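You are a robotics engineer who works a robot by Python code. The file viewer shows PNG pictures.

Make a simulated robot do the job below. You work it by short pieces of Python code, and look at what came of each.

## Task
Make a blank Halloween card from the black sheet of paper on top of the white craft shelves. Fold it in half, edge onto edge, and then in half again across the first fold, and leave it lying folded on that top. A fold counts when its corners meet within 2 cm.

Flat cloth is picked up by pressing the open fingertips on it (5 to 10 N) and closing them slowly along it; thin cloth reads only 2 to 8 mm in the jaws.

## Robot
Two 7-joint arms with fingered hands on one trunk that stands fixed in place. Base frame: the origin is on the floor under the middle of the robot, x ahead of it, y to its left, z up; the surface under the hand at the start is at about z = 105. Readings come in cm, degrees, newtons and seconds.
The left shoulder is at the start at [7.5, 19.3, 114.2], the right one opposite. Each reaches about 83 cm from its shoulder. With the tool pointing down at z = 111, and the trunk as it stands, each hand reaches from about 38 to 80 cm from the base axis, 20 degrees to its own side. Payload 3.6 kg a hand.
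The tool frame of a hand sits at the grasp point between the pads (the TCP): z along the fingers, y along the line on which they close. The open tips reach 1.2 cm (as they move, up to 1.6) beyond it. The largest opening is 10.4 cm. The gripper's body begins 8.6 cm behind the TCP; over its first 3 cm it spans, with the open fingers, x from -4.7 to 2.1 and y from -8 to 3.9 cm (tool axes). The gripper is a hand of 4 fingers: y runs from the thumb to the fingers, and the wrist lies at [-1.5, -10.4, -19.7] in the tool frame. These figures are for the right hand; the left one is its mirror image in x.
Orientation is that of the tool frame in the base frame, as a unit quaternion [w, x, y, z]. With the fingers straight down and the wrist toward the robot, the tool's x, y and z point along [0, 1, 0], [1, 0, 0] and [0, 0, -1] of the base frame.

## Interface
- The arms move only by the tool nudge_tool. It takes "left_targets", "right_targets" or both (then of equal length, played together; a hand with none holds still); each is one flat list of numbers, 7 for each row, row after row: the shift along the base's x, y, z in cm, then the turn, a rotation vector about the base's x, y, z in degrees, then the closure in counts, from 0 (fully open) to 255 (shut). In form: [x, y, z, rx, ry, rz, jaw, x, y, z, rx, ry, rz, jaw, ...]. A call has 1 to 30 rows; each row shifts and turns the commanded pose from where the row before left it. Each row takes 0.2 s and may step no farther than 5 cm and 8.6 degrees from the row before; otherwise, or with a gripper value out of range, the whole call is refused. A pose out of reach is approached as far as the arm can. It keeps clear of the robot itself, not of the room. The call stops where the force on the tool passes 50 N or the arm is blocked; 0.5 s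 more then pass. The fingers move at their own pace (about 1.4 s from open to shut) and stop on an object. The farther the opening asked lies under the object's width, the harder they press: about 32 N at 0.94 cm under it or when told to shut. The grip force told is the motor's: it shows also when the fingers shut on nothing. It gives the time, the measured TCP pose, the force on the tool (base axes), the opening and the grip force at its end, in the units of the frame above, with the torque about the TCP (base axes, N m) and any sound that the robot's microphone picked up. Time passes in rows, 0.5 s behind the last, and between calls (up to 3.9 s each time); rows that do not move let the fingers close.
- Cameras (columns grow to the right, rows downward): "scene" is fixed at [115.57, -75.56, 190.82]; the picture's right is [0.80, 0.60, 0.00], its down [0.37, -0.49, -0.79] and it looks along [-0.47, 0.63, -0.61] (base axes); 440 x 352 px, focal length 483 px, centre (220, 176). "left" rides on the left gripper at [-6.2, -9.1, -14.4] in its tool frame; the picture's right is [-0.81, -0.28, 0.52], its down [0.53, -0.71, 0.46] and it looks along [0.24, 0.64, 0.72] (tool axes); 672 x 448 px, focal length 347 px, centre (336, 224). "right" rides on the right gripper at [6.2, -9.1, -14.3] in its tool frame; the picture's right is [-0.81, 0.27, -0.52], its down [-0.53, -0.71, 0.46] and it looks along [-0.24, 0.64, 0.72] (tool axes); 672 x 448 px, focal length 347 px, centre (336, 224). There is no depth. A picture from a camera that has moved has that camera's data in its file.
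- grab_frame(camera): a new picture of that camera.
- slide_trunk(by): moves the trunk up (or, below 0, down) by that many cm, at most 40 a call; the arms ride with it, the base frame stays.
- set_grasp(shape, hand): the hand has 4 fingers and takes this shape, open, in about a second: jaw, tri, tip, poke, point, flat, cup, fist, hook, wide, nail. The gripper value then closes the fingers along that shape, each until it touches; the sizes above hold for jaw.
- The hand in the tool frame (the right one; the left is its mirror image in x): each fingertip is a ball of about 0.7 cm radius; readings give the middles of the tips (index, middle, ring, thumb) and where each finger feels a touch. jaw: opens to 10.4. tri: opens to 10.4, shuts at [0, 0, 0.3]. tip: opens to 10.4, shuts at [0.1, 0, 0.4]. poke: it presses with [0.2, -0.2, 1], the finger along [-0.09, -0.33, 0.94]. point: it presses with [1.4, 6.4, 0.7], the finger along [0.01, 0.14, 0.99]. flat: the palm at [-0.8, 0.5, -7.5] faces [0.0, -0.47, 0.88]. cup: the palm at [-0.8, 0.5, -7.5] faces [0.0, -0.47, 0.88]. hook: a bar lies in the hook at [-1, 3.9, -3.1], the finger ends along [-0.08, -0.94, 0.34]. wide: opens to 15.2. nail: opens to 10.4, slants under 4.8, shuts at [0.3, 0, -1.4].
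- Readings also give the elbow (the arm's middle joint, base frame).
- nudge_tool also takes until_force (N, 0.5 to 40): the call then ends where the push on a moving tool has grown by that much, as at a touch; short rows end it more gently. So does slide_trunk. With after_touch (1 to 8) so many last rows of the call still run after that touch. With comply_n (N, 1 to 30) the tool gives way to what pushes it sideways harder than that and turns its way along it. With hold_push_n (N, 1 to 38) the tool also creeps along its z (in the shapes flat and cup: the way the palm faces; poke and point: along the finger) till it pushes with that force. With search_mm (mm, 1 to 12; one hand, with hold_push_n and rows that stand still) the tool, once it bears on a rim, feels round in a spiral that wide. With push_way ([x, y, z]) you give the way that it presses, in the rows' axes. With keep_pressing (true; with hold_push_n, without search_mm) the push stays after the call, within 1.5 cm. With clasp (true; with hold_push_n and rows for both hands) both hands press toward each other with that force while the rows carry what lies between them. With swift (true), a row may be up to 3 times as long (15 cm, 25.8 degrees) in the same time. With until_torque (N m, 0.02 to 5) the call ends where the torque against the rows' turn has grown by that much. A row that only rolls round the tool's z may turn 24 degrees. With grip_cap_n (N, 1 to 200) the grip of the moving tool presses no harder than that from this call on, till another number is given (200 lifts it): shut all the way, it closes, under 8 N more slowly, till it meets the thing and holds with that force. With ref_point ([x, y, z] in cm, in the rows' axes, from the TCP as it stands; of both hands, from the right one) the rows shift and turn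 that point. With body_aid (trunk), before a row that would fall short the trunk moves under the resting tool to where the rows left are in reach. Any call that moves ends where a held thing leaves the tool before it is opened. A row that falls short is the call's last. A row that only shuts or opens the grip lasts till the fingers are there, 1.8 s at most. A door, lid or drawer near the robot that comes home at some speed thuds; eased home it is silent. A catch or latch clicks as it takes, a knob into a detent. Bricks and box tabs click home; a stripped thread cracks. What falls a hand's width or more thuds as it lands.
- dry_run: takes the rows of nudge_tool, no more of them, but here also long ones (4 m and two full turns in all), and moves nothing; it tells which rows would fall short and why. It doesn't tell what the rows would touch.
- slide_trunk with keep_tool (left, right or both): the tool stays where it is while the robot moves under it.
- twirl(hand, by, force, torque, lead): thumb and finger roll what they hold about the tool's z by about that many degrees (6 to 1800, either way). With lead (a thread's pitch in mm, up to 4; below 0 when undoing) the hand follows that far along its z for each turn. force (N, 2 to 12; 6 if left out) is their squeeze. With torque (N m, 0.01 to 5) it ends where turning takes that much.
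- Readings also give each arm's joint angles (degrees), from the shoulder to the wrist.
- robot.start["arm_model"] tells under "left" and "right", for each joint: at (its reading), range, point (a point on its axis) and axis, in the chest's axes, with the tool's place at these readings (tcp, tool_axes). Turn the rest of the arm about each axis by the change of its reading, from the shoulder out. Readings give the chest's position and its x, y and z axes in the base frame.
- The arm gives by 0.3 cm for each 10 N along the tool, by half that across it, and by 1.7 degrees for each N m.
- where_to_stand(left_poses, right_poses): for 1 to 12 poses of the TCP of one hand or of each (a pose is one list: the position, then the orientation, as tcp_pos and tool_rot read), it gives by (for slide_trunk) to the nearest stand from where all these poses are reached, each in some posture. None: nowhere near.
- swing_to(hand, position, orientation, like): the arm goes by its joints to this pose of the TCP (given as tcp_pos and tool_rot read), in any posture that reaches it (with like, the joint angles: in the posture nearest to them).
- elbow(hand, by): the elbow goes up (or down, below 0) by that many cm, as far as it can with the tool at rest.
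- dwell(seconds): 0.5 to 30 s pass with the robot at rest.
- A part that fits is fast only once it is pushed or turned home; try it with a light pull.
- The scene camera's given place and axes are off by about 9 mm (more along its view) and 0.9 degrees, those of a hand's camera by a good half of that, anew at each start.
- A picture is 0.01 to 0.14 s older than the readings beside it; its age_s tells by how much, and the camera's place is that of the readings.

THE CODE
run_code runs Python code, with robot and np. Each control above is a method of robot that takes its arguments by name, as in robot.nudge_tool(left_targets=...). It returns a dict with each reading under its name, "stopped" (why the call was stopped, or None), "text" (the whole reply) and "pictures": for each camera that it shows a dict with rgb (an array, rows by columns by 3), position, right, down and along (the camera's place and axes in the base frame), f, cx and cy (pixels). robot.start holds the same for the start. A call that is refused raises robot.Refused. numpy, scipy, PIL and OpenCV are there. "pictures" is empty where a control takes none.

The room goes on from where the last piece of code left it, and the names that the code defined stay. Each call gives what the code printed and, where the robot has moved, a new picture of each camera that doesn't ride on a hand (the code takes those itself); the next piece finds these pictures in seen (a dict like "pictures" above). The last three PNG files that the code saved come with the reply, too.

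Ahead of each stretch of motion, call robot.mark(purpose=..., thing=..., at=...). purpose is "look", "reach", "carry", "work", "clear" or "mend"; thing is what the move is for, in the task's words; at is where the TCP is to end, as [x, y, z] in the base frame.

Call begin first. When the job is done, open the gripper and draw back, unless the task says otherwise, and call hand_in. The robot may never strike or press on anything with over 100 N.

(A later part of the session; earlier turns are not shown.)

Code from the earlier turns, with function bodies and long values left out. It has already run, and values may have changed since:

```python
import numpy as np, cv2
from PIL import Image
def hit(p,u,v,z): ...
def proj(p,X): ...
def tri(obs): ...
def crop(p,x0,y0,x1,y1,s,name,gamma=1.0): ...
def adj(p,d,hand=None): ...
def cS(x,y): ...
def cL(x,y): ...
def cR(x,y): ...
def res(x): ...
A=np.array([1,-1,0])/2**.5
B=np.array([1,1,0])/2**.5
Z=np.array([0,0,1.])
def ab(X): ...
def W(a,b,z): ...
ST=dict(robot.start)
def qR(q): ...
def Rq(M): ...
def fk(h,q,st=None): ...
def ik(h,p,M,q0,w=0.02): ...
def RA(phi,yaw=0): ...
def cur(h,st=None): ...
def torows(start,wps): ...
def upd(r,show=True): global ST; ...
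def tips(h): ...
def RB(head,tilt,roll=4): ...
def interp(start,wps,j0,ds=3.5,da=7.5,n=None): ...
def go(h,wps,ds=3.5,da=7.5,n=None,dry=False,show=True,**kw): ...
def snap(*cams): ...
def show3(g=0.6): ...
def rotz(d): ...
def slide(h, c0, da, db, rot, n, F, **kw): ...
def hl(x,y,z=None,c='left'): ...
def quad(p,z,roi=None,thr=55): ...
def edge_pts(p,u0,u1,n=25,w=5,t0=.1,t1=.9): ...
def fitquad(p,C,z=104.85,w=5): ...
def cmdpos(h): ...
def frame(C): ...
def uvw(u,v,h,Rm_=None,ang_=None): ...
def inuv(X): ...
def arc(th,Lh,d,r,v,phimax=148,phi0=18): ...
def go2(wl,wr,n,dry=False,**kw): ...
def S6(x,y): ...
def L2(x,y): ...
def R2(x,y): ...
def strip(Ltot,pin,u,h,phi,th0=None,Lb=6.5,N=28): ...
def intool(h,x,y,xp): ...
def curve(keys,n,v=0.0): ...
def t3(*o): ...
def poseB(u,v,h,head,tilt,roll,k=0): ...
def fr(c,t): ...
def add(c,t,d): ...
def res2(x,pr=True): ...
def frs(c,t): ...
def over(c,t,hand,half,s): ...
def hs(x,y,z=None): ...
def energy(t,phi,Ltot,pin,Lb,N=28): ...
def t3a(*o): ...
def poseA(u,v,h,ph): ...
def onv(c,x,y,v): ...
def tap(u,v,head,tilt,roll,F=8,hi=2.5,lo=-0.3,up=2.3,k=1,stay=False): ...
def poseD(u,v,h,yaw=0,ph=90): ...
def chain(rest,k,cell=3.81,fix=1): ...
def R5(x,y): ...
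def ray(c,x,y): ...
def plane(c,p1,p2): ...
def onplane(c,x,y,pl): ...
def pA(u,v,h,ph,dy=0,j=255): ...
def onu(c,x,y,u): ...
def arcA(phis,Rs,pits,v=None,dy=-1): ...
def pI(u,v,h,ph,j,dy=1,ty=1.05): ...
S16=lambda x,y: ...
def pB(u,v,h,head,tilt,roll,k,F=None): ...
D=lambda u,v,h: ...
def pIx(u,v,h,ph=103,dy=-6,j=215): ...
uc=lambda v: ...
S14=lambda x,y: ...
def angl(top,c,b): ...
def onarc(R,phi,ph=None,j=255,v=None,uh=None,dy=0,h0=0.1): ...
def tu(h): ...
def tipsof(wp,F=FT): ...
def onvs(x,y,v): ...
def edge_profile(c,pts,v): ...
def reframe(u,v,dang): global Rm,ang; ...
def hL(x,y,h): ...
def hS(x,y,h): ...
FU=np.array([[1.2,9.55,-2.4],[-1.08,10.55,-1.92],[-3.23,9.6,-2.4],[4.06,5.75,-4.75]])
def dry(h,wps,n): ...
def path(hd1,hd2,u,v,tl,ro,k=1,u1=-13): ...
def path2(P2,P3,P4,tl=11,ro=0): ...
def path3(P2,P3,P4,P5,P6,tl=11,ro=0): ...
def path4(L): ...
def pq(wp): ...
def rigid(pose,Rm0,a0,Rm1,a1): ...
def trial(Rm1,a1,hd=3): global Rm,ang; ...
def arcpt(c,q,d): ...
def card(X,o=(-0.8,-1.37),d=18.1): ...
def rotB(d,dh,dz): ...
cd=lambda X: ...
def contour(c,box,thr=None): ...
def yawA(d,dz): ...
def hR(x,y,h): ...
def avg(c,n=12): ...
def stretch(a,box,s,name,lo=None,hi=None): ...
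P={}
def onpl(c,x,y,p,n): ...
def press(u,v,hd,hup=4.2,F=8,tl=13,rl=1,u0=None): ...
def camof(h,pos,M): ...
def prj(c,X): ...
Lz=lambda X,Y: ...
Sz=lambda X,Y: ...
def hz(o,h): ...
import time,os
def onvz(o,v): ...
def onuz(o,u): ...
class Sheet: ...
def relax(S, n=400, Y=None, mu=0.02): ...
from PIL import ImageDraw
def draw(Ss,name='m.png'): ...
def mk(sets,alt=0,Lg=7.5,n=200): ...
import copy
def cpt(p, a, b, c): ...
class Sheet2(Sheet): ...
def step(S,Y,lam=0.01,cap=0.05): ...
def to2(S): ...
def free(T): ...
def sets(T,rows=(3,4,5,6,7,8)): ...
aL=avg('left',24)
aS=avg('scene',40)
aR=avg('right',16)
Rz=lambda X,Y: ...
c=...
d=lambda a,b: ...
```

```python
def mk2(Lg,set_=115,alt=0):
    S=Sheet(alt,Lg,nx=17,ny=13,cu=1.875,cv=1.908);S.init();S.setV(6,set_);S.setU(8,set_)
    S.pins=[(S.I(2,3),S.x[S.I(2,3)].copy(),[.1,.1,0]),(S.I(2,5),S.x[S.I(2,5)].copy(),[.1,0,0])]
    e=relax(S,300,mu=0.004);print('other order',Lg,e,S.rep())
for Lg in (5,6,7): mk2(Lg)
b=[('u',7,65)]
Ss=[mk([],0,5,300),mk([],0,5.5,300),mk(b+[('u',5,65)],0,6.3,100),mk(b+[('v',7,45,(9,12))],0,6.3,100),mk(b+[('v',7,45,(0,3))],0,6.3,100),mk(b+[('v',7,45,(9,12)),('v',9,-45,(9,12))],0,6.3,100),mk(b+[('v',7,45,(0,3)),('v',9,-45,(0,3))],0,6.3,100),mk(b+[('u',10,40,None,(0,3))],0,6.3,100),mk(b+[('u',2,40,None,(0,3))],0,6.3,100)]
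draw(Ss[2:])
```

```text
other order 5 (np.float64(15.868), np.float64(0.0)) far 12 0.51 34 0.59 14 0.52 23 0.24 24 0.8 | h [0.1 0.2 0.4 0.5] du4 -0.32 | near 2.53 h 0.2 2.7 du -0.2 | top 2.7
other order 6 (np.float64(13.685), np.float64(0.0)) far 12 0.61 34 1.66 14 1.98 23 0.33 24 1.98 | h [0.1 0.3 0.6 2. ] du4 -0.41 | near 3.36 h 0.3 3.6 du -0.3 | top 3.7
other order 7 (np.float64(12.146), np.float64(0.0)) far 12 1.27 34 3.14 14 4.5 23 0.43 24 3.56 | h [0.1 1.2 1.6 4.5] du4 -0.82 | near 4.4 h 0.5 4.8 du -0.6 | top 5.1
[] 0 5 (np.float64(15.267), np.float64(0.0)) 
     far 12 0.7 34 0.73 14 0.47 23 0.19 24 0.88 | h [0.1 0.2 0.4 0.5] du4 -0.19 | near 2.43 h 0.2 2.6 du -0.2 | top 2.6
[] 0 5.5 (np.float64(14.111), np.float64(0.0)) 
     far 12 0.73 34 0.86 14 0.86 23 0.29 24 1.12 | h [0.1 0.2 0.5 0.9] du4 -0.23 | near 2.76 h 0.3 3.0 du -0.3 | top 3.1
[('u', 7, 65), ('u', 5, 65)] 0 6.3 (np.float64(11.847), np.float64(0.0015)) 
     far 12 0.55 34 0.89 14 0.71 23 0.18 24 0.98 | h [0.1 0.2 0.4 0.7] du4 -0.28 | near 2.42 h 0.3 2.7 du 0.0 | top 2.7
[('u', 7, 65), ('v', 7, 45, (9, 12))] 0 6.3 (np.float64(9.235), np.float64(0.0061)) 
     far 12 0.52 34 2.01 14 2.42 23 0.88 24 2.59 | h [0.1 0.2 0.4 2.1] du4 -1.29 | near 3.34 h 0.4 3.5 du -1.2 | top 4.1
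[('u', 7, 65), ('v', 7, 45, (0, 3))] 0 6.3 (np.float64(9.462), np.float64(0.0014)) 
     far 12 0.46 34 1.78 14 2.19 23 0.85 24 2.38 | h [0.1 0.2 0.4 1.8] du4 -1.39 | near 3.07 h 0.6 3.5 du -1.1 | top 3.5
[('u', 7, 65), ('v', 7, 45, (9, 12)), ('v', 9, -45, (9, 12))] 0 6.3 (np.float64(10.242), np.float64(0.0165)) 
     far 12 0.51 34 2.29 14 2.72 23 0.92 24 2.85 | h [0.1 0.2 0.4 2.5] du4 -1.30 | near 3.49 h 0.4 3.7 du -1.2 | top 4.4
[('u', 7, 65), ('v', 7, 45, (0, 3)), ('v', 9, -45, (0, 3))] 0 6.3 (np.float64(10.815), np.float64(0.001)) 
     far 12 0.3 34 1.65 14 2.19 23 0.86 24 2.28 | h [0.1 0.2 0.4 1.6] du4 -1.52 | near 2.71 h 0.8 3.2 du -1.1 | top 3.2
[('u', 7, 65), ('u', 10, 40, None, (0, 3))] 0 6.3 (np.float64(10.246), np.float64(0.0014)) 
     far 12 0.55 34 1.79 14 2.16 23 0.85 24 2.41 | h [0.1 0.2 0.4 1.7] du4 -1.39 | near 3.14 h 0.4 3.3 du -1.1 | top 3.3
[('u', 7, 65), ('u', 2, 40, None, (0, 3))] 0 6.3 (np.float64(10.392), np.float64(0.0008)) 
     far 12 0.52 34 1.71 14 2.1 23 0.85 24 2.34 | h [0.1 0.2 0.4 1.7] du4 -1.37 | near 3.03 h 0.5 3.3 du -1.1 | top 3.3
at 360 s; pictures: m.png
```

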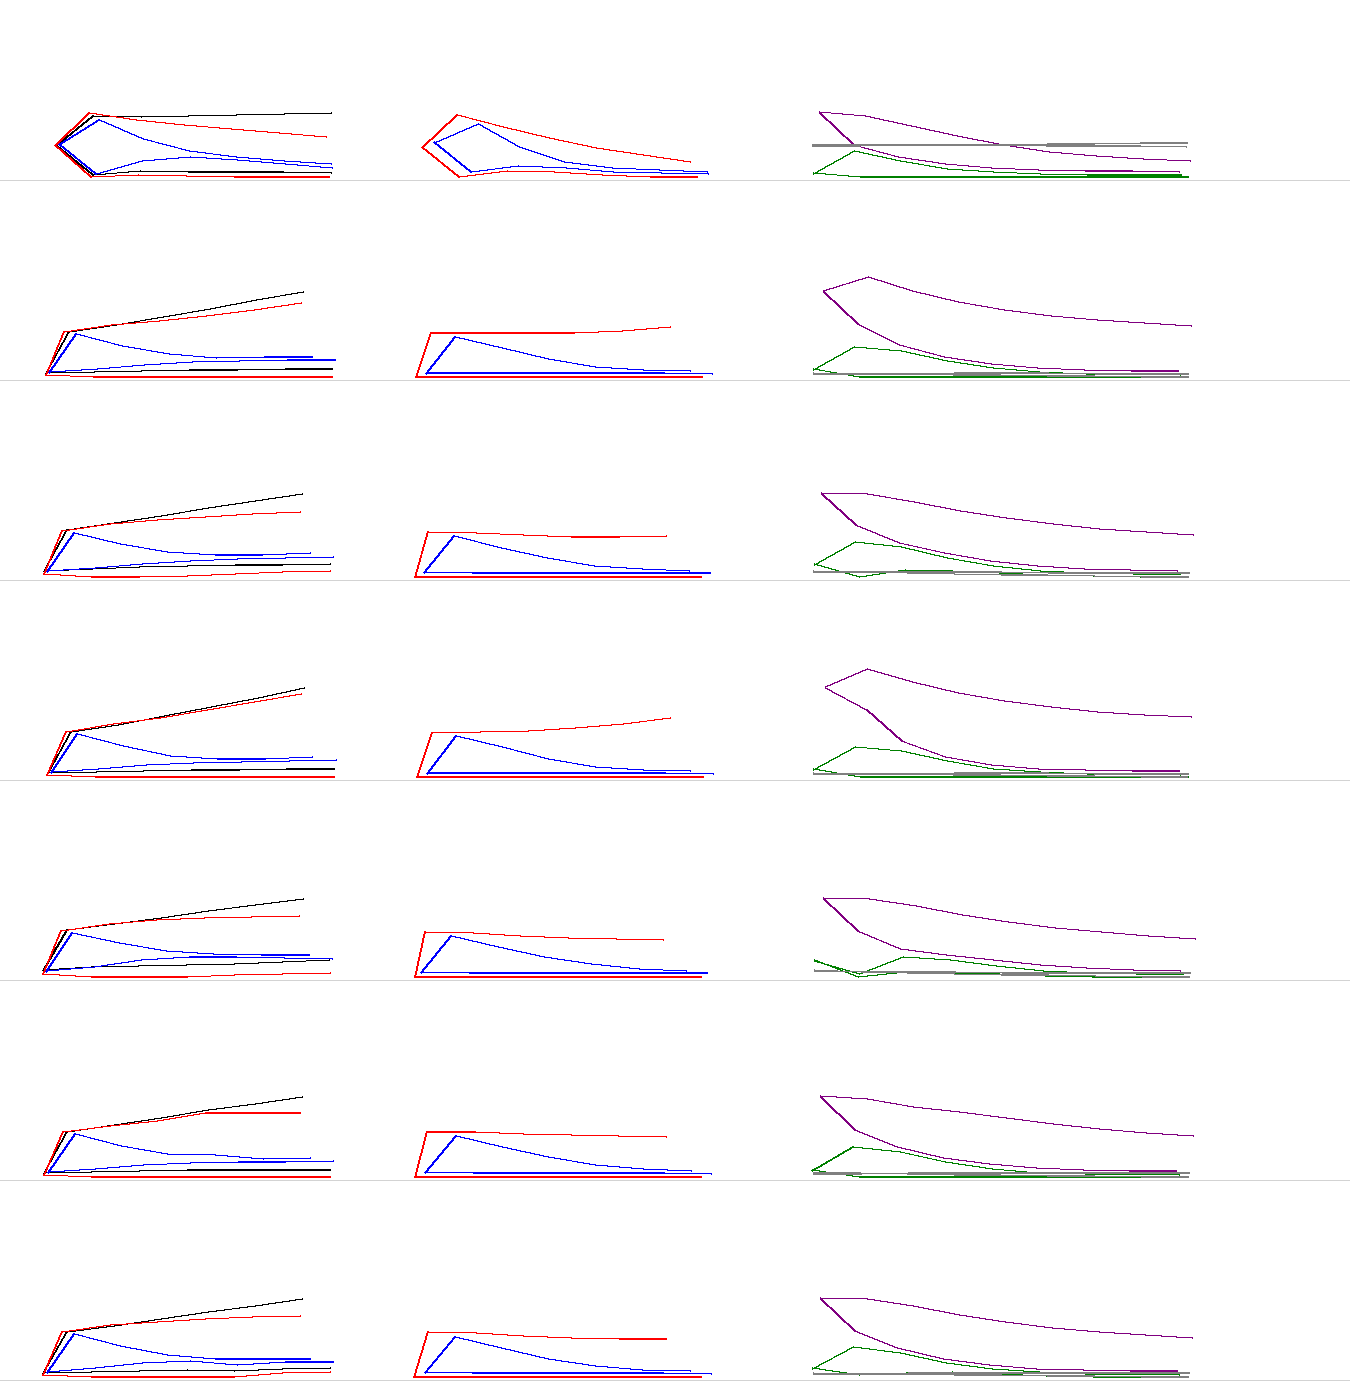

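```python
names=['Lg','fb','ff','mid','mc','ridge','k4','k5','dw']
def apply(S,p):
    Lg,fb,ff,mid,mc,ridge,k4,k5,dw=p
    S.w=S.w0/Lg**3;S.t0[:]=0;S.setV(8,fb,(0,6));S.setV(8,ff,(6,12));S.setU(6,mid);S.setU(7,mc);S.setV(5,ridge,(9,12));S.setU(4,k4,None,(0,5));S.setU(5,k5,None,(3,8))
    S.kb=np.where(S.isU|S.isV,1.0,2.0*dw)
def feats(S):
    x=S.x.reshape(13,17,3).copy();o=(x[0,8]+x[0,0])/2;d=x[0,0]-x[0,8];a=np.arctan2(d[0],d[1]);R=np.array([[np.cos(a),-np.sin(a)],[np.sin(a),np.cos(a)]])
    x[...,:2]=(x[...,:2]-o[:2])@R.T
    f=[x[12,8,2]-3.9,x[12,7,2]-4.35,x[12,6,2]-4.3,x[12,5,2]-4.85,x[12,4,2]-3.55,x[12,2,2]-2.3,x[12,0,2]-1.6,
       x[12,9,2]-2.5,x[12,10,2]-2.15,x[12,16,2]-1.3,x[0,8,2]-1.15,x[0,9,2]-2.1,x[0,10,2]-2.2,x[0,7,2]-0.35,x[0,0,2]-0.8,x[0,16,2]-1.05,
       2*(x[12,0,0]+1.4),2*(x[12,8,0]+1.3),2*(x[0,16,0]-0.45),2*(x[12,16,0]+0.8),x[4,8,2]-0.3,x[6,8,2]-0.8,x[7,8,2]-2.7,x[8,8,2]-2.7]
    return np.array(f)
def fit(alt,its=7):
    S=Sheet(alt,1.0);S.w0=S.w.copy();S.init();S.pins=[(S.I(2,3),S.x[S.I(2,3)].copy(),[.1,.1,0]),(S.I(2,6),S.x[S.I(2,6)].copy(),[.1,0,0])]
    p0=np.array([6,90,90,112,65,45,20,10,1.]);sg=np.array([1.2,25,25,15,20,20,25,25,0.6]);p=p0.copy()
    apply(S,p);relax(S,100,mu=0.004)
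    for it in range(its):
        f=feats(S);x0=S.x.copy();Jm=[]
        for k in range(len(p)):
            q=p.copy();q[k]+=sg[k]*0.15;apply(S,q);S.x=x0.copy();relax(S,22,mu=0.004);Jm.append((feats(S)-f)/0.15)
        Jm=np.array(Jm).T;z=(p-p0)/sg;dz=-np.linalg.solve(Jm.T@Jm+0.3*np.eye(len(p))+0.3*np.eye(len(p)),Jm.T@f+0.3*z*0.3)
        p=p+dz*sg;p[8]=max(p[8],0.15);apply(S,p);S.x=x0;relax(S,50,mu=0.004)
    print(alt,dict(zip(names,np.round(p,1).tolist())),round(float(np.sqrt((feats(S)**2).mean())),2));print(np.round(feats(S),1));print(S.rep());return S,p
t=time.time();FS=[fit(a,5) for a in (0,1,2)];print(time.time()-t);draw([f[0] for f in FS])
```

```text
0 {'Lg': 5.4, 'fb': 60.6, 'ff': 96.4, 'mid': 108.1, 'mc': 69.3, 'ridge': 53.9, 'k4': 39.3, 'k5': 0.7, 'dw': 0.6} 0.41
[ 0.2 -0.2 -0.3 -0.5  0.   0.3  0.5  0.2 -0.2 -0.9 -0.2  0.1 -0.4 -0.2
 -0.7 -0.8 -0.2 -0.2  0.1  0.7  0.3 -0.2 -0.4  0. ]
far 12 0.71 34 2.09 14 2.48 23 1.01 24 2.81 | h [0.1 0.2 0.4 2.1] du4 -1.49 | near 3.47 h 1.0 4.1 du -1.4 | top 4.4
1 {'Lg': 5.3, 'fb': 64.9, 'ff': 99.3, 'mid': 112.9, 'mc': 83.1, 'ridge': 52.4, 'k4': 38.2, 'k5': -6.9, 'dw': 0.8} 0.38
[ 0.1 -0.1 -0.2 -0.6 -0.1  0.2  0.4  0.2 -0.2 -0.9 -0.3 -0.1 -0.3 -0.2
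 -0.7 -0.8  0.  -0.4  0.1  0.5  0.3 -0.2 -0.2  0.2]
far 12 0.67 34 1.92 14 2.38 23 1.09 24 2.62 | h [0.1 0.2 0.4 2. ] du4 -1.38 | near 3.49 h 0.9 4.0 du -1.5 | top 4.3
2 {'Lg': 5.4, 'fb': 62.2, 'ff': 104.6, 'mid': 114.6, 'mc': 83.8, 'ridge': 53.6, 'k4': 41.8, 'k5': -12.0, 'dw': 0.9} 0.39
[ 0.1 -0.  -0.  -0.6 -0.1  0.3  0.6  0.1 -0.1 -0.9 -0.3 -0.1 -0.2 -0.3
 -0.7 -0.8  0.2 -0.5  0.2  0.5  0.3 -0.2 -0.3  0.1]
far 12 0.72 34 1.99 14 2.45 23 1.12 24 2.69 | h [0.1 0.2 0.4 2.2] du4 -1.30 | near 3.52 h 0.8 4.0 du -1.5 | top 4.3
38.633549451828
at 360 s; pictures: m.png
```

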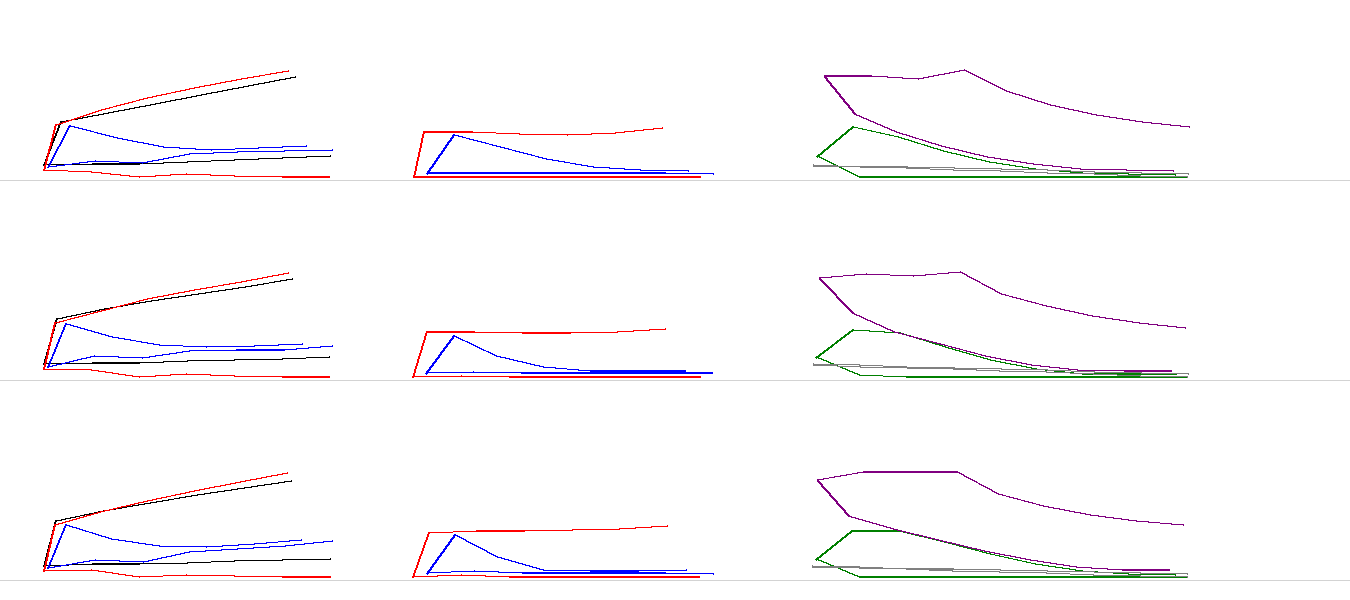

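```python
out=[]
for S,p in FS[:2]:
    for nm,ch in [('now',{}),('k4 full',{'k4f':1}),('k5 45',{'k5':45}),('k5 65',{'k5':65}),('no ridge',{'ridge':0}),('both',{'k5':55,'ridge':0})]:
        T=copy.deepcopy(S);q=p.copy()
        if 'ridge' in ch: q[5]=0
        apply(T,q)
        if 'k5' in ch: T.setU(5,ch['k5'])
        if 'k4f' in ch: T.setU(4,q[6])
        relax(T,90,mu=0.004);print(nm,T.rep());out.append(T)
draw(out[:6])
```

```text
now far 12 0.71 34 2.09 14 2.48 23 1.01 24 2.81 | h [0.1 0.2 0.4 2.1] du4 -1.49 | near 3.47 h 1.0 4.1 du -1.4 | top 4.4
k4 full far 12 0.61 34 2.32 14 2.78 23 0.99 24 3.02 | h [0.1 0.2 0.4 2.4] du4 -1.57 | near 3.57 h 1.0 4.2 du -1.4 | top 4.6
k5 45 far 12 0.76 34 1.58 14 1.7 23 0.69 24 1.89 | h [0.1 0.2 0.4 1.6] du4 -0.74 | near 3.19 h 0.7 3.7 du -1.2 | top 3.7
k5 65 far 12 0.67 34 1.11 14 0.66 23 0.26 24 1.02 | h [0.1 0.2 0.4 0.6] du4 -0.35 | near 2.82 h 0.8 3.6 du -0.0 | top 3.6
no ridge far 12 0.8 34 1.95 14 2.18 23 0.93 24 2.66 | h [0.1 0.2 0.4 1.6] du4 -1.56 | near 3.62 h 0.9 4.3 du -1.4 | top 4.3
both far 12 0.7 34 1.22 14 0.82 23 0.27 24 1.29 | h [0.1 0.2 0.4 0.7] du4 -0.58 | near 2.91 h 0.8 3.7 du -0.3 | top 3.7
now far 12 0.67 34 1.92 14 2.38 23 1.09 24 2.62 | h [0.1 0.2 0.4 2. ] du4 -1.38 | near 3.49 h 0.9 4.0 du -1.5 | top 4.3
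k4 full far 12 0.59 34 2.04 14 2.52 23 1.1 24 2.74 | h [0.1 0.2 0.4 2.1] du4 -1.47 | near 3.53 h 0.9 4.1 du -1.5 | top 4.4
k5 45 far 12 1.2 34 1.21 14 1.55 23 0.85 24 1.77 | h [0.1 0.2 0.4 1.4] du4 -0.38 | near 3.37 h 0.4 3.6 du -1.1 | top 3.7
k5 65 far 12 1.39 34 0.61 14 1.37 23 0.7 24 1.14 | h [0.1 0.2 0.4 0.8] du4 0.15 | near 3.27 h 0.2 3.2 du -1.0 | top 3.3
no ridge far 12 0.71 34 1.82 14 2.21 23 1.05 24 2.54 | h [0.1 0.2 0.4 1.8] du4 -1.43 | near 3.52 h 0.9 4.1 du -1.5 | top 4.2
both far 12 1.34 34 0.92 14 1.23 23 0.76 24 1.43 | h [0.1 0.2 0.4 1. ] du4 -0.17 | near 3.33 h 0.3 3.4 du -1.0 | top 3.5
at 360 s; pictures: m.png
```

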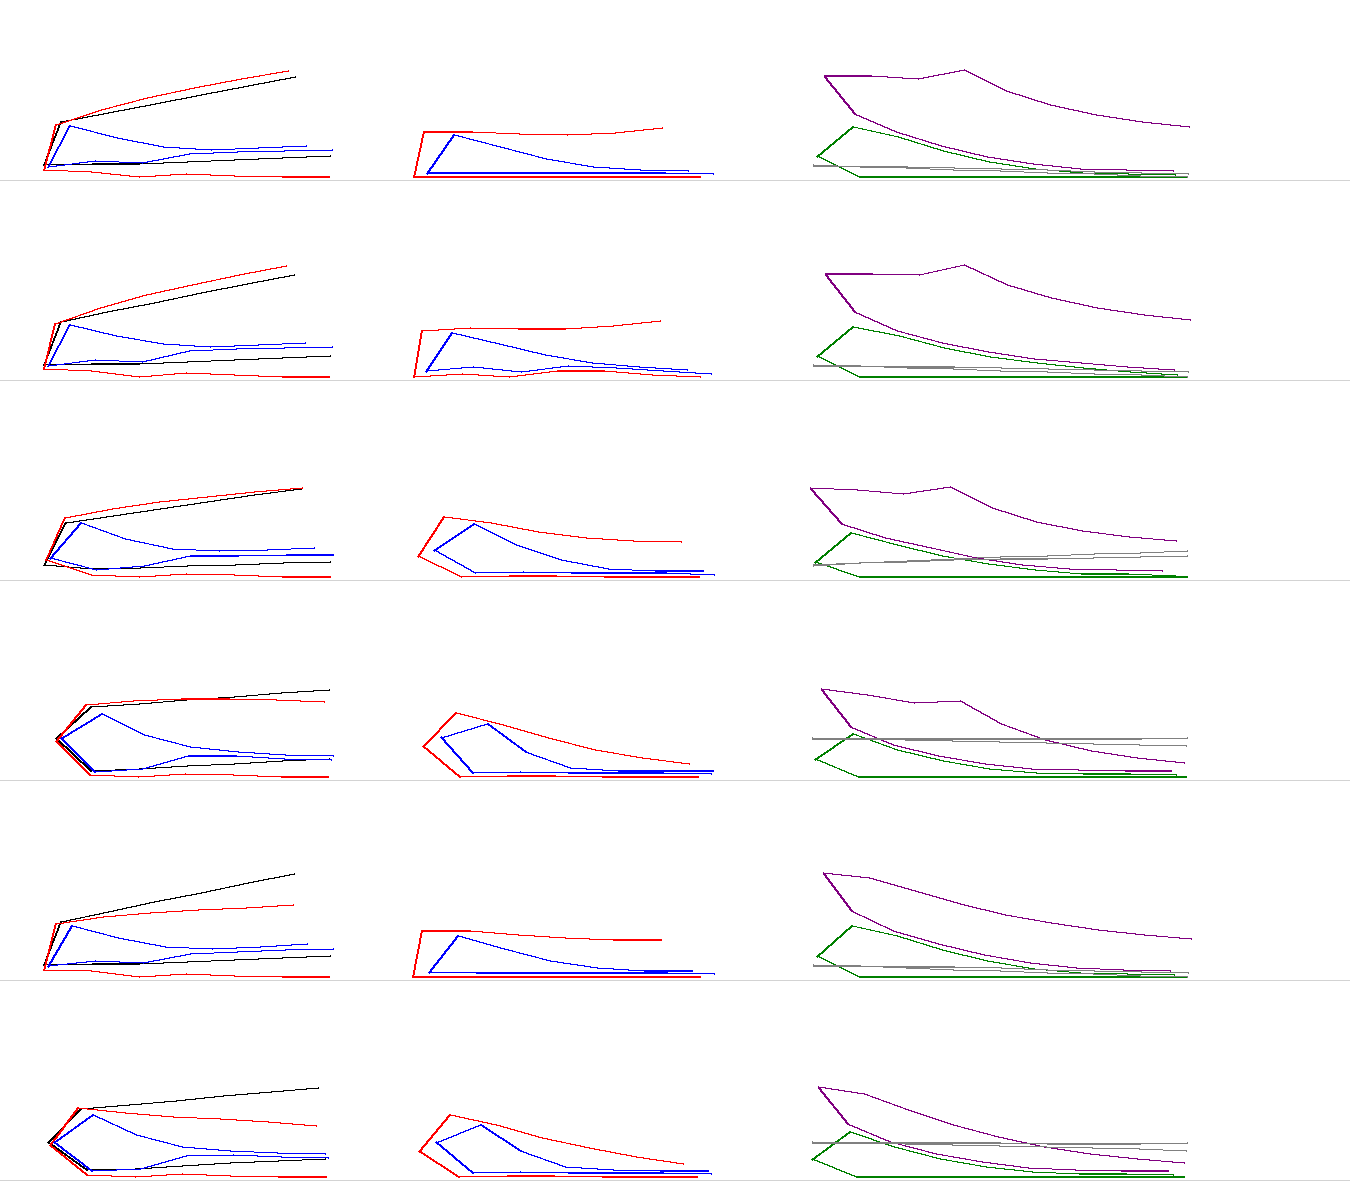

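```python
def prof(Ts,name='m.png'):
    im=Image.new('RGB',(1400,190*len(Ts)),'white');d=ImageDraw.Draw(im)
    for k,x in enumerate(Ts):
        x=x.reshape(13,17,3);y0=190*k+175;sc=22
        def pl(pts,x0,col): d.line([(x0+p[0]*sc,y0-p[1]*sc) for p in pts],fill=col,width=2)
        pl(x[:,8][:,[0,2]],280,'black');pl(x[:,4][:,[0,2]],630,'red');pl(x[:,12][:,[0,2]],630,'blue');pl(x[:,0][:,[0,2]],980,'red');pl(x[:,16][:,[0,2]],980,'blue')
        pl(x[0][:,[1,2]],1230,'green');pl(x[12][:,[1,2]],1230,'purple');d.line([(0,y0),(1400,y0)],fill='lightgray')
    im.save(name)
Sb=mk([('u',6,108),('u',7,70),('v',8,95),('v',5,45,(9,12)),('u',4,30,None,(0,5))],0,6,120)
T1=to2(Sb);free(T1)
for k in range(80): step(T1,None)
print(T1.rep())
Y=72
def move(T,tg,n,balls=None):
    st=[m[1].copy() for m in T.mp]
    b0=[b[0].copy() for b in T.balls]
    for k in range(n):
        s_=min(1,(k+1)/(n*0.85))
        T.mp=[(m[0],a+(np.array(b)-a)*s_ if b is not None else a,m[2]) for m,a,b in zip(T.mp,st,tg or [None]*len(st))]
        if balls: T.balls=[(a+(np.array(b)-a)*s_,0.75) for a,b in zip(b0,balls)]
        step(T,Y,lam=0.02,cap=0.07)
def trial(ov,dp=4.8):
    T=copy.deepcopy(T1);x=T.x.reshape(13,17,3);u0=x[0,4,0];v0=x[0,4,1];snaps=[]
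    ms=[T.mat(0.6,4),T.mat(0.6,12),T.mat(1.2,4),T.mat(12-dp/1.908,12),T.mat(12-(dp-0.5)/1.908,4)]
    T.mp=[(m,T.at(m),5) for m in ms];a=[T.at(m) for m in ms]
    tg=[[a[0][0],a[0][1],0.1],[a[1][0],a[1][1],0.25],[a[2][0],a[2][1],0.1],[a[3][0],v0,1.5],[a[3][0],v0,1.68]]
    move(T,tg,60);tg[3][0]=tg[4][0]=u0+ov-dp+0.25;move(T,tg,160);snaps.append(T.x.copy())
    for v in (0,-5.5,5):
        un=u0-9.54+1.2;T.balls=[(np.array([un-0.3,v0+v,7.0]),0.75),(np.array([un+2.0,v0+v-0.3,7.2]),0.75)]
        move(T,None,170,[[un,v0+v,1.35],[un+2.3,v0+v-0.3,1.45]])
        if v==0: snaps.append(T.x.copy())
        T.balls=[];move(T,None,40)
    snaps.append(T.x.copy());free(T)
    for k in range(200): step(T,Y,lam=0.005,cap=0.07)
    snaps.append(T.x.copy());print(ov,T.rep());sets(T);return snaps
t=time.time();sn=trial(3.5);print(time.time()-t);prof([T1.x]+sn)
```

```text
[('u', 6, 108), ('u', 7, 70), ('v', 8, 95), ('v', 5, 45, (9, 12)), ('u', 4, 30, None, (0, 5))] 0 6 (np.float64(14.411), np.float64(0.0015)) 
     far 12 0.55 34 2.59 14 3.05 23 1.04 24 3.23 | h [0.1 0.2 0.4 2.7] du4 -1.62 | near 3.4 h 0.6 3.7 du -1.3 | top 4.4
far 12 0.75 34 3.07 14 3.4 23 1.0 24 3.66 | h [0.1 0.2 0.4 3. ] du4 -1.72 | near 3.95 h 0.5 4.1 du -1.5 | top 4.8
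3.5 far 12 0.45 34 1.97 14 2.44 23 0.93 24 2.57 | h [0.1 0.2 0.4 2.2] du4 -0.88 | near 2.5 h 0.7 3.0 du 0.3 | top 4.1
   i 3 outer near>far [0 0 0 0 0 0 0 0] inner [0 0 0 0 0 0 0 0]
   i 4 outer near>far [30 30 30 30 30  0  0  0] inner [30 30 30 30 30  0  0  0]
   i 5 outer near>far [55 39 20  6  1  4  8 10] inner [53 45 30 17  6  0  0  0]
   i 6 outer near>far [108 108 108 108 108 108 108 108] inner [108 108 108 108 108 108 108 108]
   i 7 outer near>far [20 58 50 41 54 44 61 70] inner [13 24 39 55 56 50 45 70]
   i 8 outer near>far [0 0 0 0 0 0 0 0] inner [0 0 0 0 0 0 0 0]
9.908883810043335
at 360 s; pictures: m.png
```

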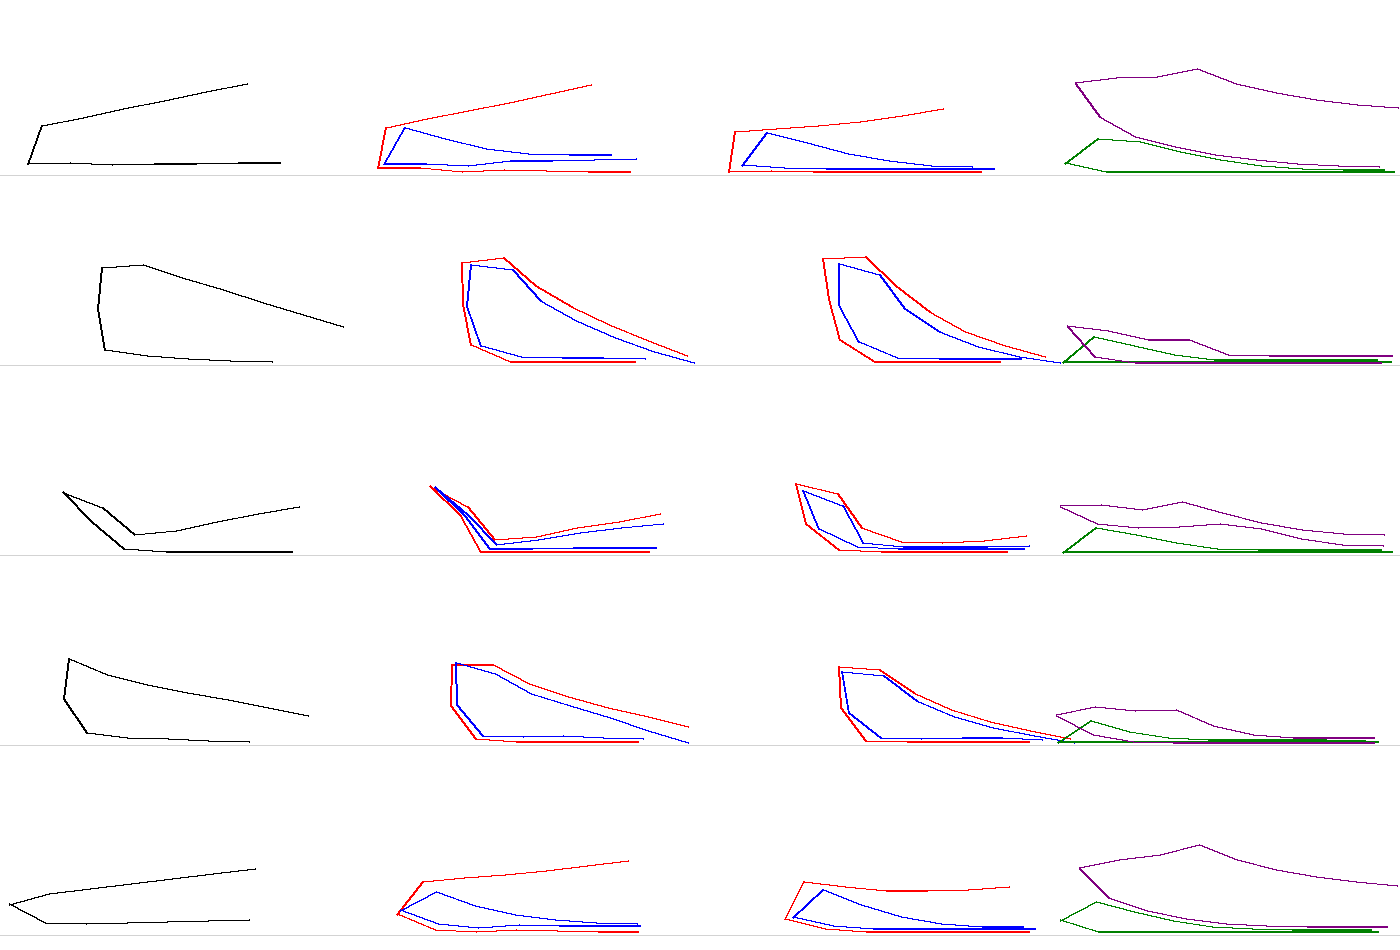

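```python
def trial2(ov,uf=-7.9,vt=1.0,dp=2.5,hp=1.5,slope=0.06):
    T=copy.deepcopy(T1);x=T.x.reshape(13,17,3);u0=x[0,4,0];v0=x[0,4,1];snaps=[]
    vs=np.arange(vt,-9,-0.7);cs=[np.array([u0+uf,v0+v,1.05+slope*(vt-v)]) for v in vs]
    it=-uf/1.908;dt=(vt+7.5)/1.875
    ms=[T.mat(it,8-dt),T.mat(it,8+dt),T.mat(0.6,4),T.mat(12-dp/1.908,12),T.mat(12-(dp-0.5)/1.908,4)]
    a=[T.at(m) for m in ms];T.mp=[(m,T.at(m),k) for m,k in zip(ms,[5,5,[0,.05,0],5,5])]
    for k in range(60):
        T.balls=[(np.array([c[0]-0.6*(1-k/59),c[1],c[2]]),0.1+0.68*k/59) for c in cs];step(T,Y,lam=0.02,cap=0.07)
    tg=[[a[0][0],a[0][1],0.1],[a[1][0],a[1][1],0.25],None,[a[3][0],v0,hp],[a[3][0],v0,hp+0.18]]
    move(T,tg,40);tg[3][0]=tg[4][0]=u0+ov-dp;move(T,tg,220);snaps.append(T.x.copy())
    print('tension',np.round(5*(T.mp[3][1]-T.at(ms[3])+T.mp[4][1]-T.at(ms[4])),1))
    tg[3][0]=tg[4][0]=u0-dp;move(T,tg,100);free(T)
    for k in range(200): step(T,Y,lam=0.005,cap=0.07)
    snaps.append(T.x.copy());print(ov,uf,vt,T.rep());sets(T,(3,4,5,6,7));return snaps
t=time.time();sn=trial2(3.0)+trial2(3.8,-7.6)+trial2(3.0,-8.2);print(time.time()-t);prof(sn)
```

```text
tension [11.7 -0.1 -0.3]
3.0 -7.9 1.0 far 12 0.75 34 3.08 14 3.42 23 1.0 24 3.68 | h [0.1 0.2 0.4 3. ] du4 -1.74 | near 3.94 h 0.5 4.1 du -1.5 | top 4.8
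   i 3 outer near>far [0 0 0 0 0 0 0 0] inner [0 0 0 0 0 0 0 0]
   i 4 outer near>far [30 30 30 30 30  0  0  0] inner [30 30 30 30 30  0  0  0]
   i 5 outer near>far [0 0 0 0 0 0 0 0] inner [0 0 0 0 0 0 0 0]
   i 6 outer near>far [108 108 108 108 108 108 108 108] inner [108 108 108 108 108 108 108 108]
   i 7 outer near>far [70 70 70 70 70 70 70 70] inner [70 70 70 70 70 70 70 70]
tension [13.3 -0.2 -0.6]
3.8 -7.6 1.0 far 12 0.75 34 3.08 14 3.42 23 1.0 24 3.68 | h [0.1 0.2 0.4 3. ] du4 -1.74 | near 3.94 h 0.5 4.1 du -1.5 | top 4.8
   i 3 outer near>far [0 0 0 0 0 0 0 0] inner [0 0 0 0 0 0 0 0]
   i 4 outer near>far [30 30 30 30 30  0  0  0] inner [30 30 30 30 30  0  0  0]
   i 5 outer near>far [0 0 0 0 0 0 0 0] inner [0 0 0 0 0 0 0 0]
   i 6 outer near>far [108 108 108 108 108 108 108 108] inner [108 108 108 108 108 108 108 108]
   i 7 outer near>far [70 70 70 70 70 70 70 70] inner [70 70 70 70 70 70 70 70]
tension [13.7 -0.3 -0.4]
3.0 -8.2 1.0 far 12 0.75 34 3.08 14 3.42 23 1.0 24 3.68 | h [0.1 0.2 0.4 3. ] du4 -1.74 | near 3.94 h 0.5 4.1 du -1.5 | top 4.8
   i 3 outer near>far [0 0 0 0 0 0 0 0] inner [0 0 0 0 0 0 0 0]
   i 4 outer near>far [30 30 30 30 30  0  0  0] inner [30 30 30 30 30  0  0  0]
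   i 5 outer near>far [0 0 0 0 0 0 0 0] inner [0 0 0 0 0 0 0 0]
   i 6 outer near>far [108 108 108 108 108 108 108 108] inner [108 108 108 108 108 108 108 108]
   i 7 outer near>far [70 70 70 70 70 70 70 70] inner [70 70 70 70 70 70 70 70]
20.076401472091675
at 360 s; pictures: m.png
```

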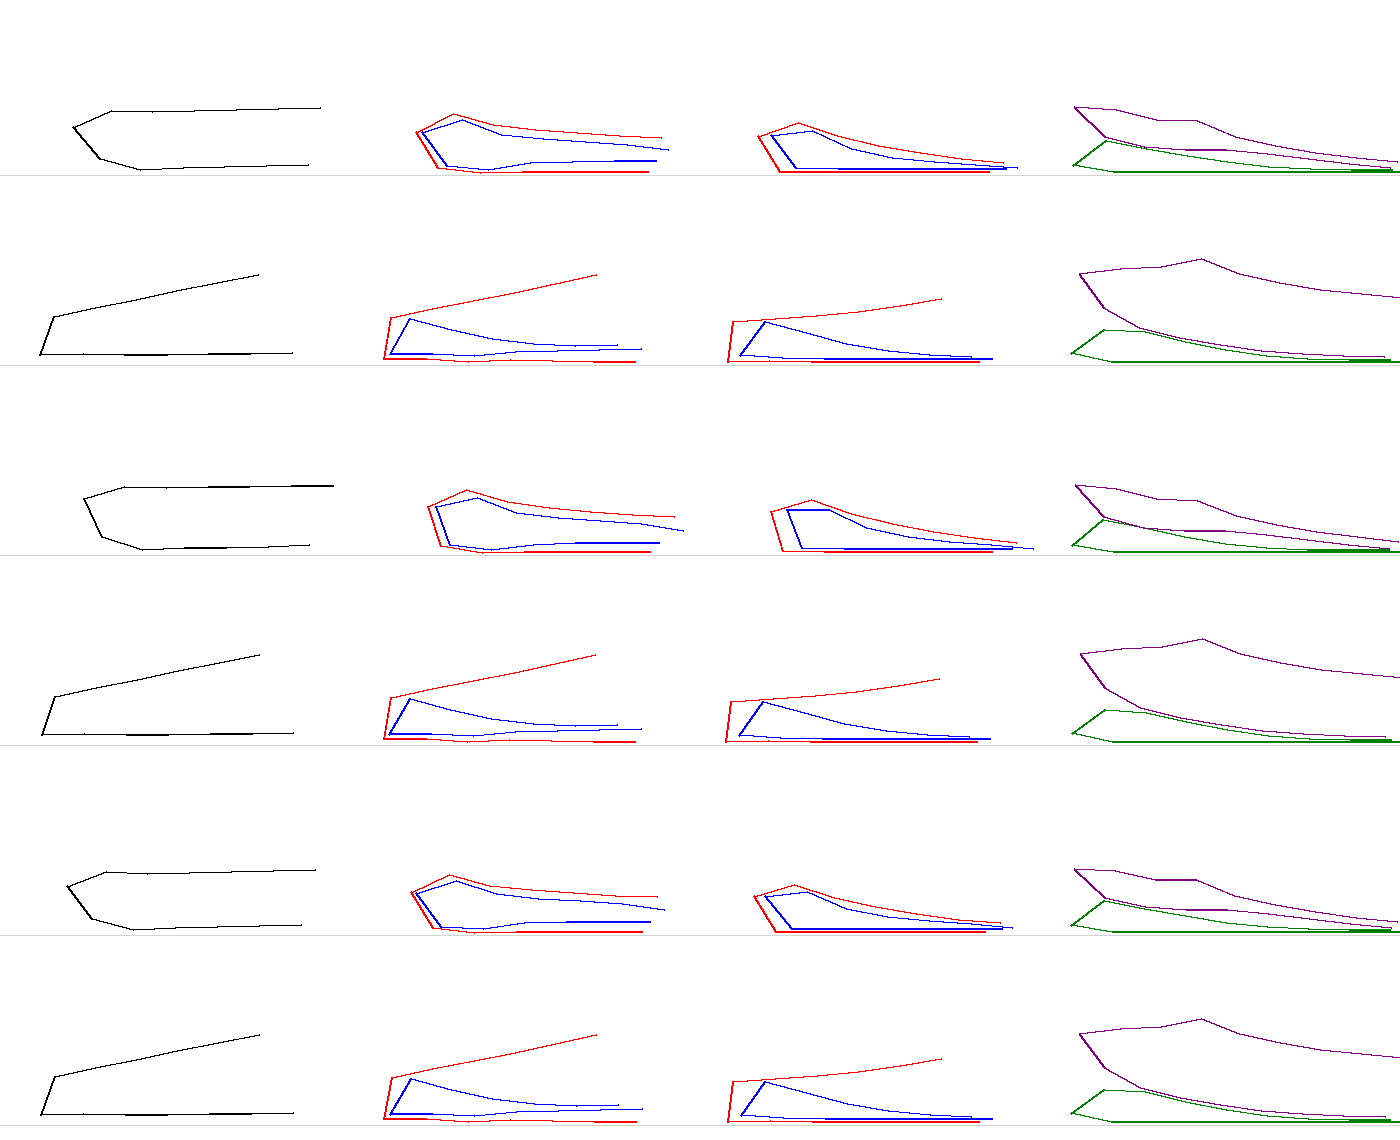

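```python
snap('scene','left','right')
pts={'bn':(0,-7.3,1.2),'fn':(-1.3,-7,3.9),'bf':(0.4,7,1.2),'ff':(-1.4,7.1,1.6),'nn':(-11.3,-7.5,1),'nf':(-11.3,7.4,1)}
p,M=cur('right');pl,Ml=cur('left')
for args,argsB in [((-14,4,19,115,8,0),(6,-16,14,40,18,0,1,FU)),((-13,8,18,118,8,0),(8,-14,14,42,18,0,1,FU))]:
    wl=pA(*args);wr=pB(*argsB);c=camof('left',wl[0],wl[1])
    print(np.round(ab(wl[0]),1),np.round(ab(wr[0]),1),{k:np.round(prj(c,uvw(*v))*2).tolist() for k,v in pts.items()},np.round(inuv(c['position']),1),np.round(inuv(P['left']['position']),1))
    WL=[(pl+np.array([0,0,3.]),Ml,190),wl];WR=[(p+np.array([0,0,3.]),M,0),wr]
    a=dict(left_targets=torows(cur('left'),interp(cur('left'),WL,255,n=[2,6])),right_targets=torows(cur('right'),interp(cur('right'),WR,0,n=[2,6])))
    print('   ',robot.dry_run(**a)['text'].split('\n')[0][:300])
```

```text
Traceback (most recent call last):
  File "code242", line 5, in <module>
    wl=pA(*args);wr=pB(*argsB);c=camof('left',wl[0],wl[1])
  File "code91", line 2, in pA
    M=RA(ph,ang+dy);return (uvw(u,v,h)-M@TIPA,M,j)
                            ~~~^^^^^^^
  File "code20", line 8, in uvw
    return W(Rm_[0],Rm_[1],ZT)+rotz(ang_)@W(u,v,h)
           ~^^^^^^^^^^^^^^^^^^
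  File "code4", line 33, in W
    def W(a,b,z): return T@np.array([a,b,z],float)
                         ~^~~~~~~~~~~~~~~~~~~~~~~~
ValueError: matmul: Input operand 0 does not have enough dimensions (has 0, gufunc core with signature (n?,k),(k,m?)->(n?,m?) requires 1)
at 360 s; pictures: none, as the robot has not moved
```

```python
T=np.array([A,B,Z]).T
print(T,ab(ST['left_tcp_pos']),ab(ST['right_tcp_pos']),tu('right').tolist())
for args,argsB in [((-14,4,19,115,8,0),(6,-16,14,40,18,0,1,FU)),((-13,8,18,118,8,0),(8,-14,14,42,18,0,1,FU))]:
    wl=pA(*args);wr=pB(*argsB);c=camof('left',wl[0],wl[1])
    print(np.round(ab(wl[0]),1),np.round(ab(wr[0]),1),{k:np.round(prj(c,uvw(*v))*2).tolist() for k,v in pts.items()},np.round(inuv(c['position']),1),np.round(inuv(P['left']['position']),1))
    WL=[(pl+np.array([0,0,3.]),Ml,190),wl];WR=[(p+np.array([0,0,3.]),M,0),wr]
    a=dict(left_targets=torows(cur('left'),interp(cur('left'),WL,255,n=[2,6])),right_targets=torows(cur('right'),interp(cur('right'),WR,0,n=[2,6])))
    print('   ',robot.dry_run(**a)['text'].split('\n')[0][:300])
```

```text
[[ 0.71  0.71  0.  ]
 [-0.71  0.71  0.  ]
 [ 0.    0.    1.  ]] [ 10.59  56.78 117.1 ] [  8.    35.05 107.19] [[-9.24, -6.81, 6.62], [-7.81, -4.84, 6.18], [-5.66, -4.64, 6.58], [-9.86, -11.96, 7.93]]
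[  4.2  55.4 124.2] [ 20.1  20.7 115.3] {'bn': [909.0, 216.0], 'fn': [913.0, 218.0], 'bf': [656.0, 340.0], 'ff': [663.0, 368.0], 'nn': [1020.0, 421.0], 'nf': [728.0, 542.0]} [-14.4  -2.1  35.8] [-4.2  1.8 28.5]
    left hand would fall short: row 8 (row 8: joint 1, 6 at its end (1 is at the shoulder); short by 0.8 cm and 1.0 degrees; another posture of the arm reaches the last pose; with body_aid the robot looks for a place from which the rows are in reach)
[  6.3  59.  123.2] [ 22.9  22.1 115.3] {'bn': [991.0, 161.0], 'fn': [1005.0, 161.0], 'bf': [709.0, 300.0], 'ff': [719.0, 330.0], 'nn': [1116.0, 382.0], 'nf': [794.0, 515.0]} [-12.6   2.   34.8] [-4.2  1.8 28.5]
    right hand would fall short: row 3, 4, 5, 6, 7, 8 (row 3: the arm would meet the robot's body; short by 1.4 cm and 1.0 degrees; another posture of the arm reaches the last pose; with body_aid the robot looks for a place from which the rows are in reach)
at 360 s; pictures: scene
```

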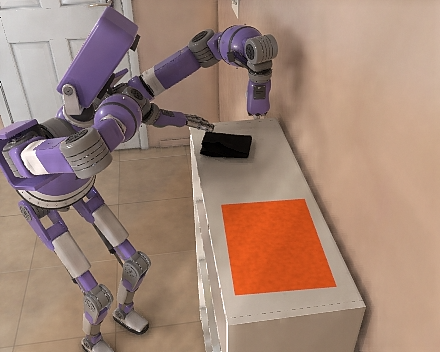

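```python
ok=None
for args,argsB in [((-14,6,18,108,8,0),(8,-5,16,42,20,0,1,FU)),((-14,6,18,108,8,0),(4,-5,15,42,20,0,1,FU)),((-13,8,18,112,8,0),(8,-3,16,45,20,0,1,FU))]:
    wl=pA(*args);wr=pB(*argsB);c=camof('left',wl[0],wl[1])
    print(np.round(ab(wl[0]),1),np.round(ab(wr[0]),1),{k:np.round(prj(c,uvw(*v))*2).tolist() for k,v in pts.items()},np.round(inuv(c['position']),1))
    WL=[(pl+np.array([0,0,3.]),Ml,190),wl];WR=[(p+np.array([0,0,3.]),M,0),wr]
    a=dict(left_targets=torows(cur('left'),interp(cur('left'),WL,255,n=[2,6])),right_targets=torows(cur('right'),interp(cur('right'),WR,0,n=[2,6])))
    txt=robot.dry_run(**a)['text'].split('\n')[0];print('   ',txt[:300])
    if ok is None and txt.startswith('every row'): ok=(WL,WR)
```

```text
[  4.7  57.4 123.2] [ 25.6  30.6 117.6] {'bn': [974.0, 231.0], 'fn': [980.0, 228.0], 'bf': [710.0, 358.0], 'ff': [717.0, 385.0], 'nn': [1100.0, 438.0], 'nf': [781.0, 565.0]} [-16.5  -0.4  34.5]
    every row is in reach
[  4.7  57.4 123.2] [ 21.8  31.8 116.6] {'bn': [974.0, 231.0], 'fn': [980.0, 228.0], 'bf': [710.0, 358.0], 'ff': [717.0, 385.0], 'nn': [1100.0, 438.0], 'nf': [781.0, 565.0]} [-16.5  -0.4  34.5]
    every row is in reach
[  6.3  59.  123.2] [ 26.7  32.7 117.6] {'bn': [1012.0, 201.0], 'fn': [1024.0, 198.0], 'bf': [733.0, 334.0], 'ff': [742.0, 363.0], 'nn': [1144.0, 416.0], 'nf': [814.0, 547.0]} [-14.3   1.7  34.7]
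    every row is in reach
at 360 s; pictures: scene
```

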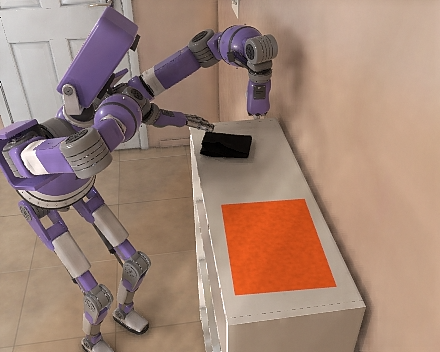

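```python
PL0=dict(P['left'])
WL,WR=ok
robot.mark(purpose='clear',thing='black sheet of paper',at=[float(x) for x in WR[-1][0]])
r=go2(WL,WR,([2,6],[2,6]))
print(tu('left').tolist(),tu('right').tolist());show3()
```

```text
t 361.8 stopped: None
left abz [  4.66  57.41 123.21] F [-0.49 -0.35  0.4 ] gap 6.38 grip 0.0 q [167.2, 59.6, -98.6, 72.4, 116.7, -111.6, -32.0]
right abz [ 25.94  30.36 117.49] F [-0.28  0.14  0.6 ] gap 9.6 grip 0.1 q [139.3, 37.0, -69.2, 114.1, -72.6, 67.7, -164.1]
[[-10.34, 6.69, 16.65], [-12.89, 7.23, 22.77], [-13.19, 8.71, 23.62], [-17.89, 5.57, 19.18]] [[7.47, -7.28, 16.39], [8.37, -5.04, 15.86], [10.4, -4.29, 16.28], [8.11, -12.35, 17.99]]
at 362 s; pictures: scene, s.png, l.png, r.png
```

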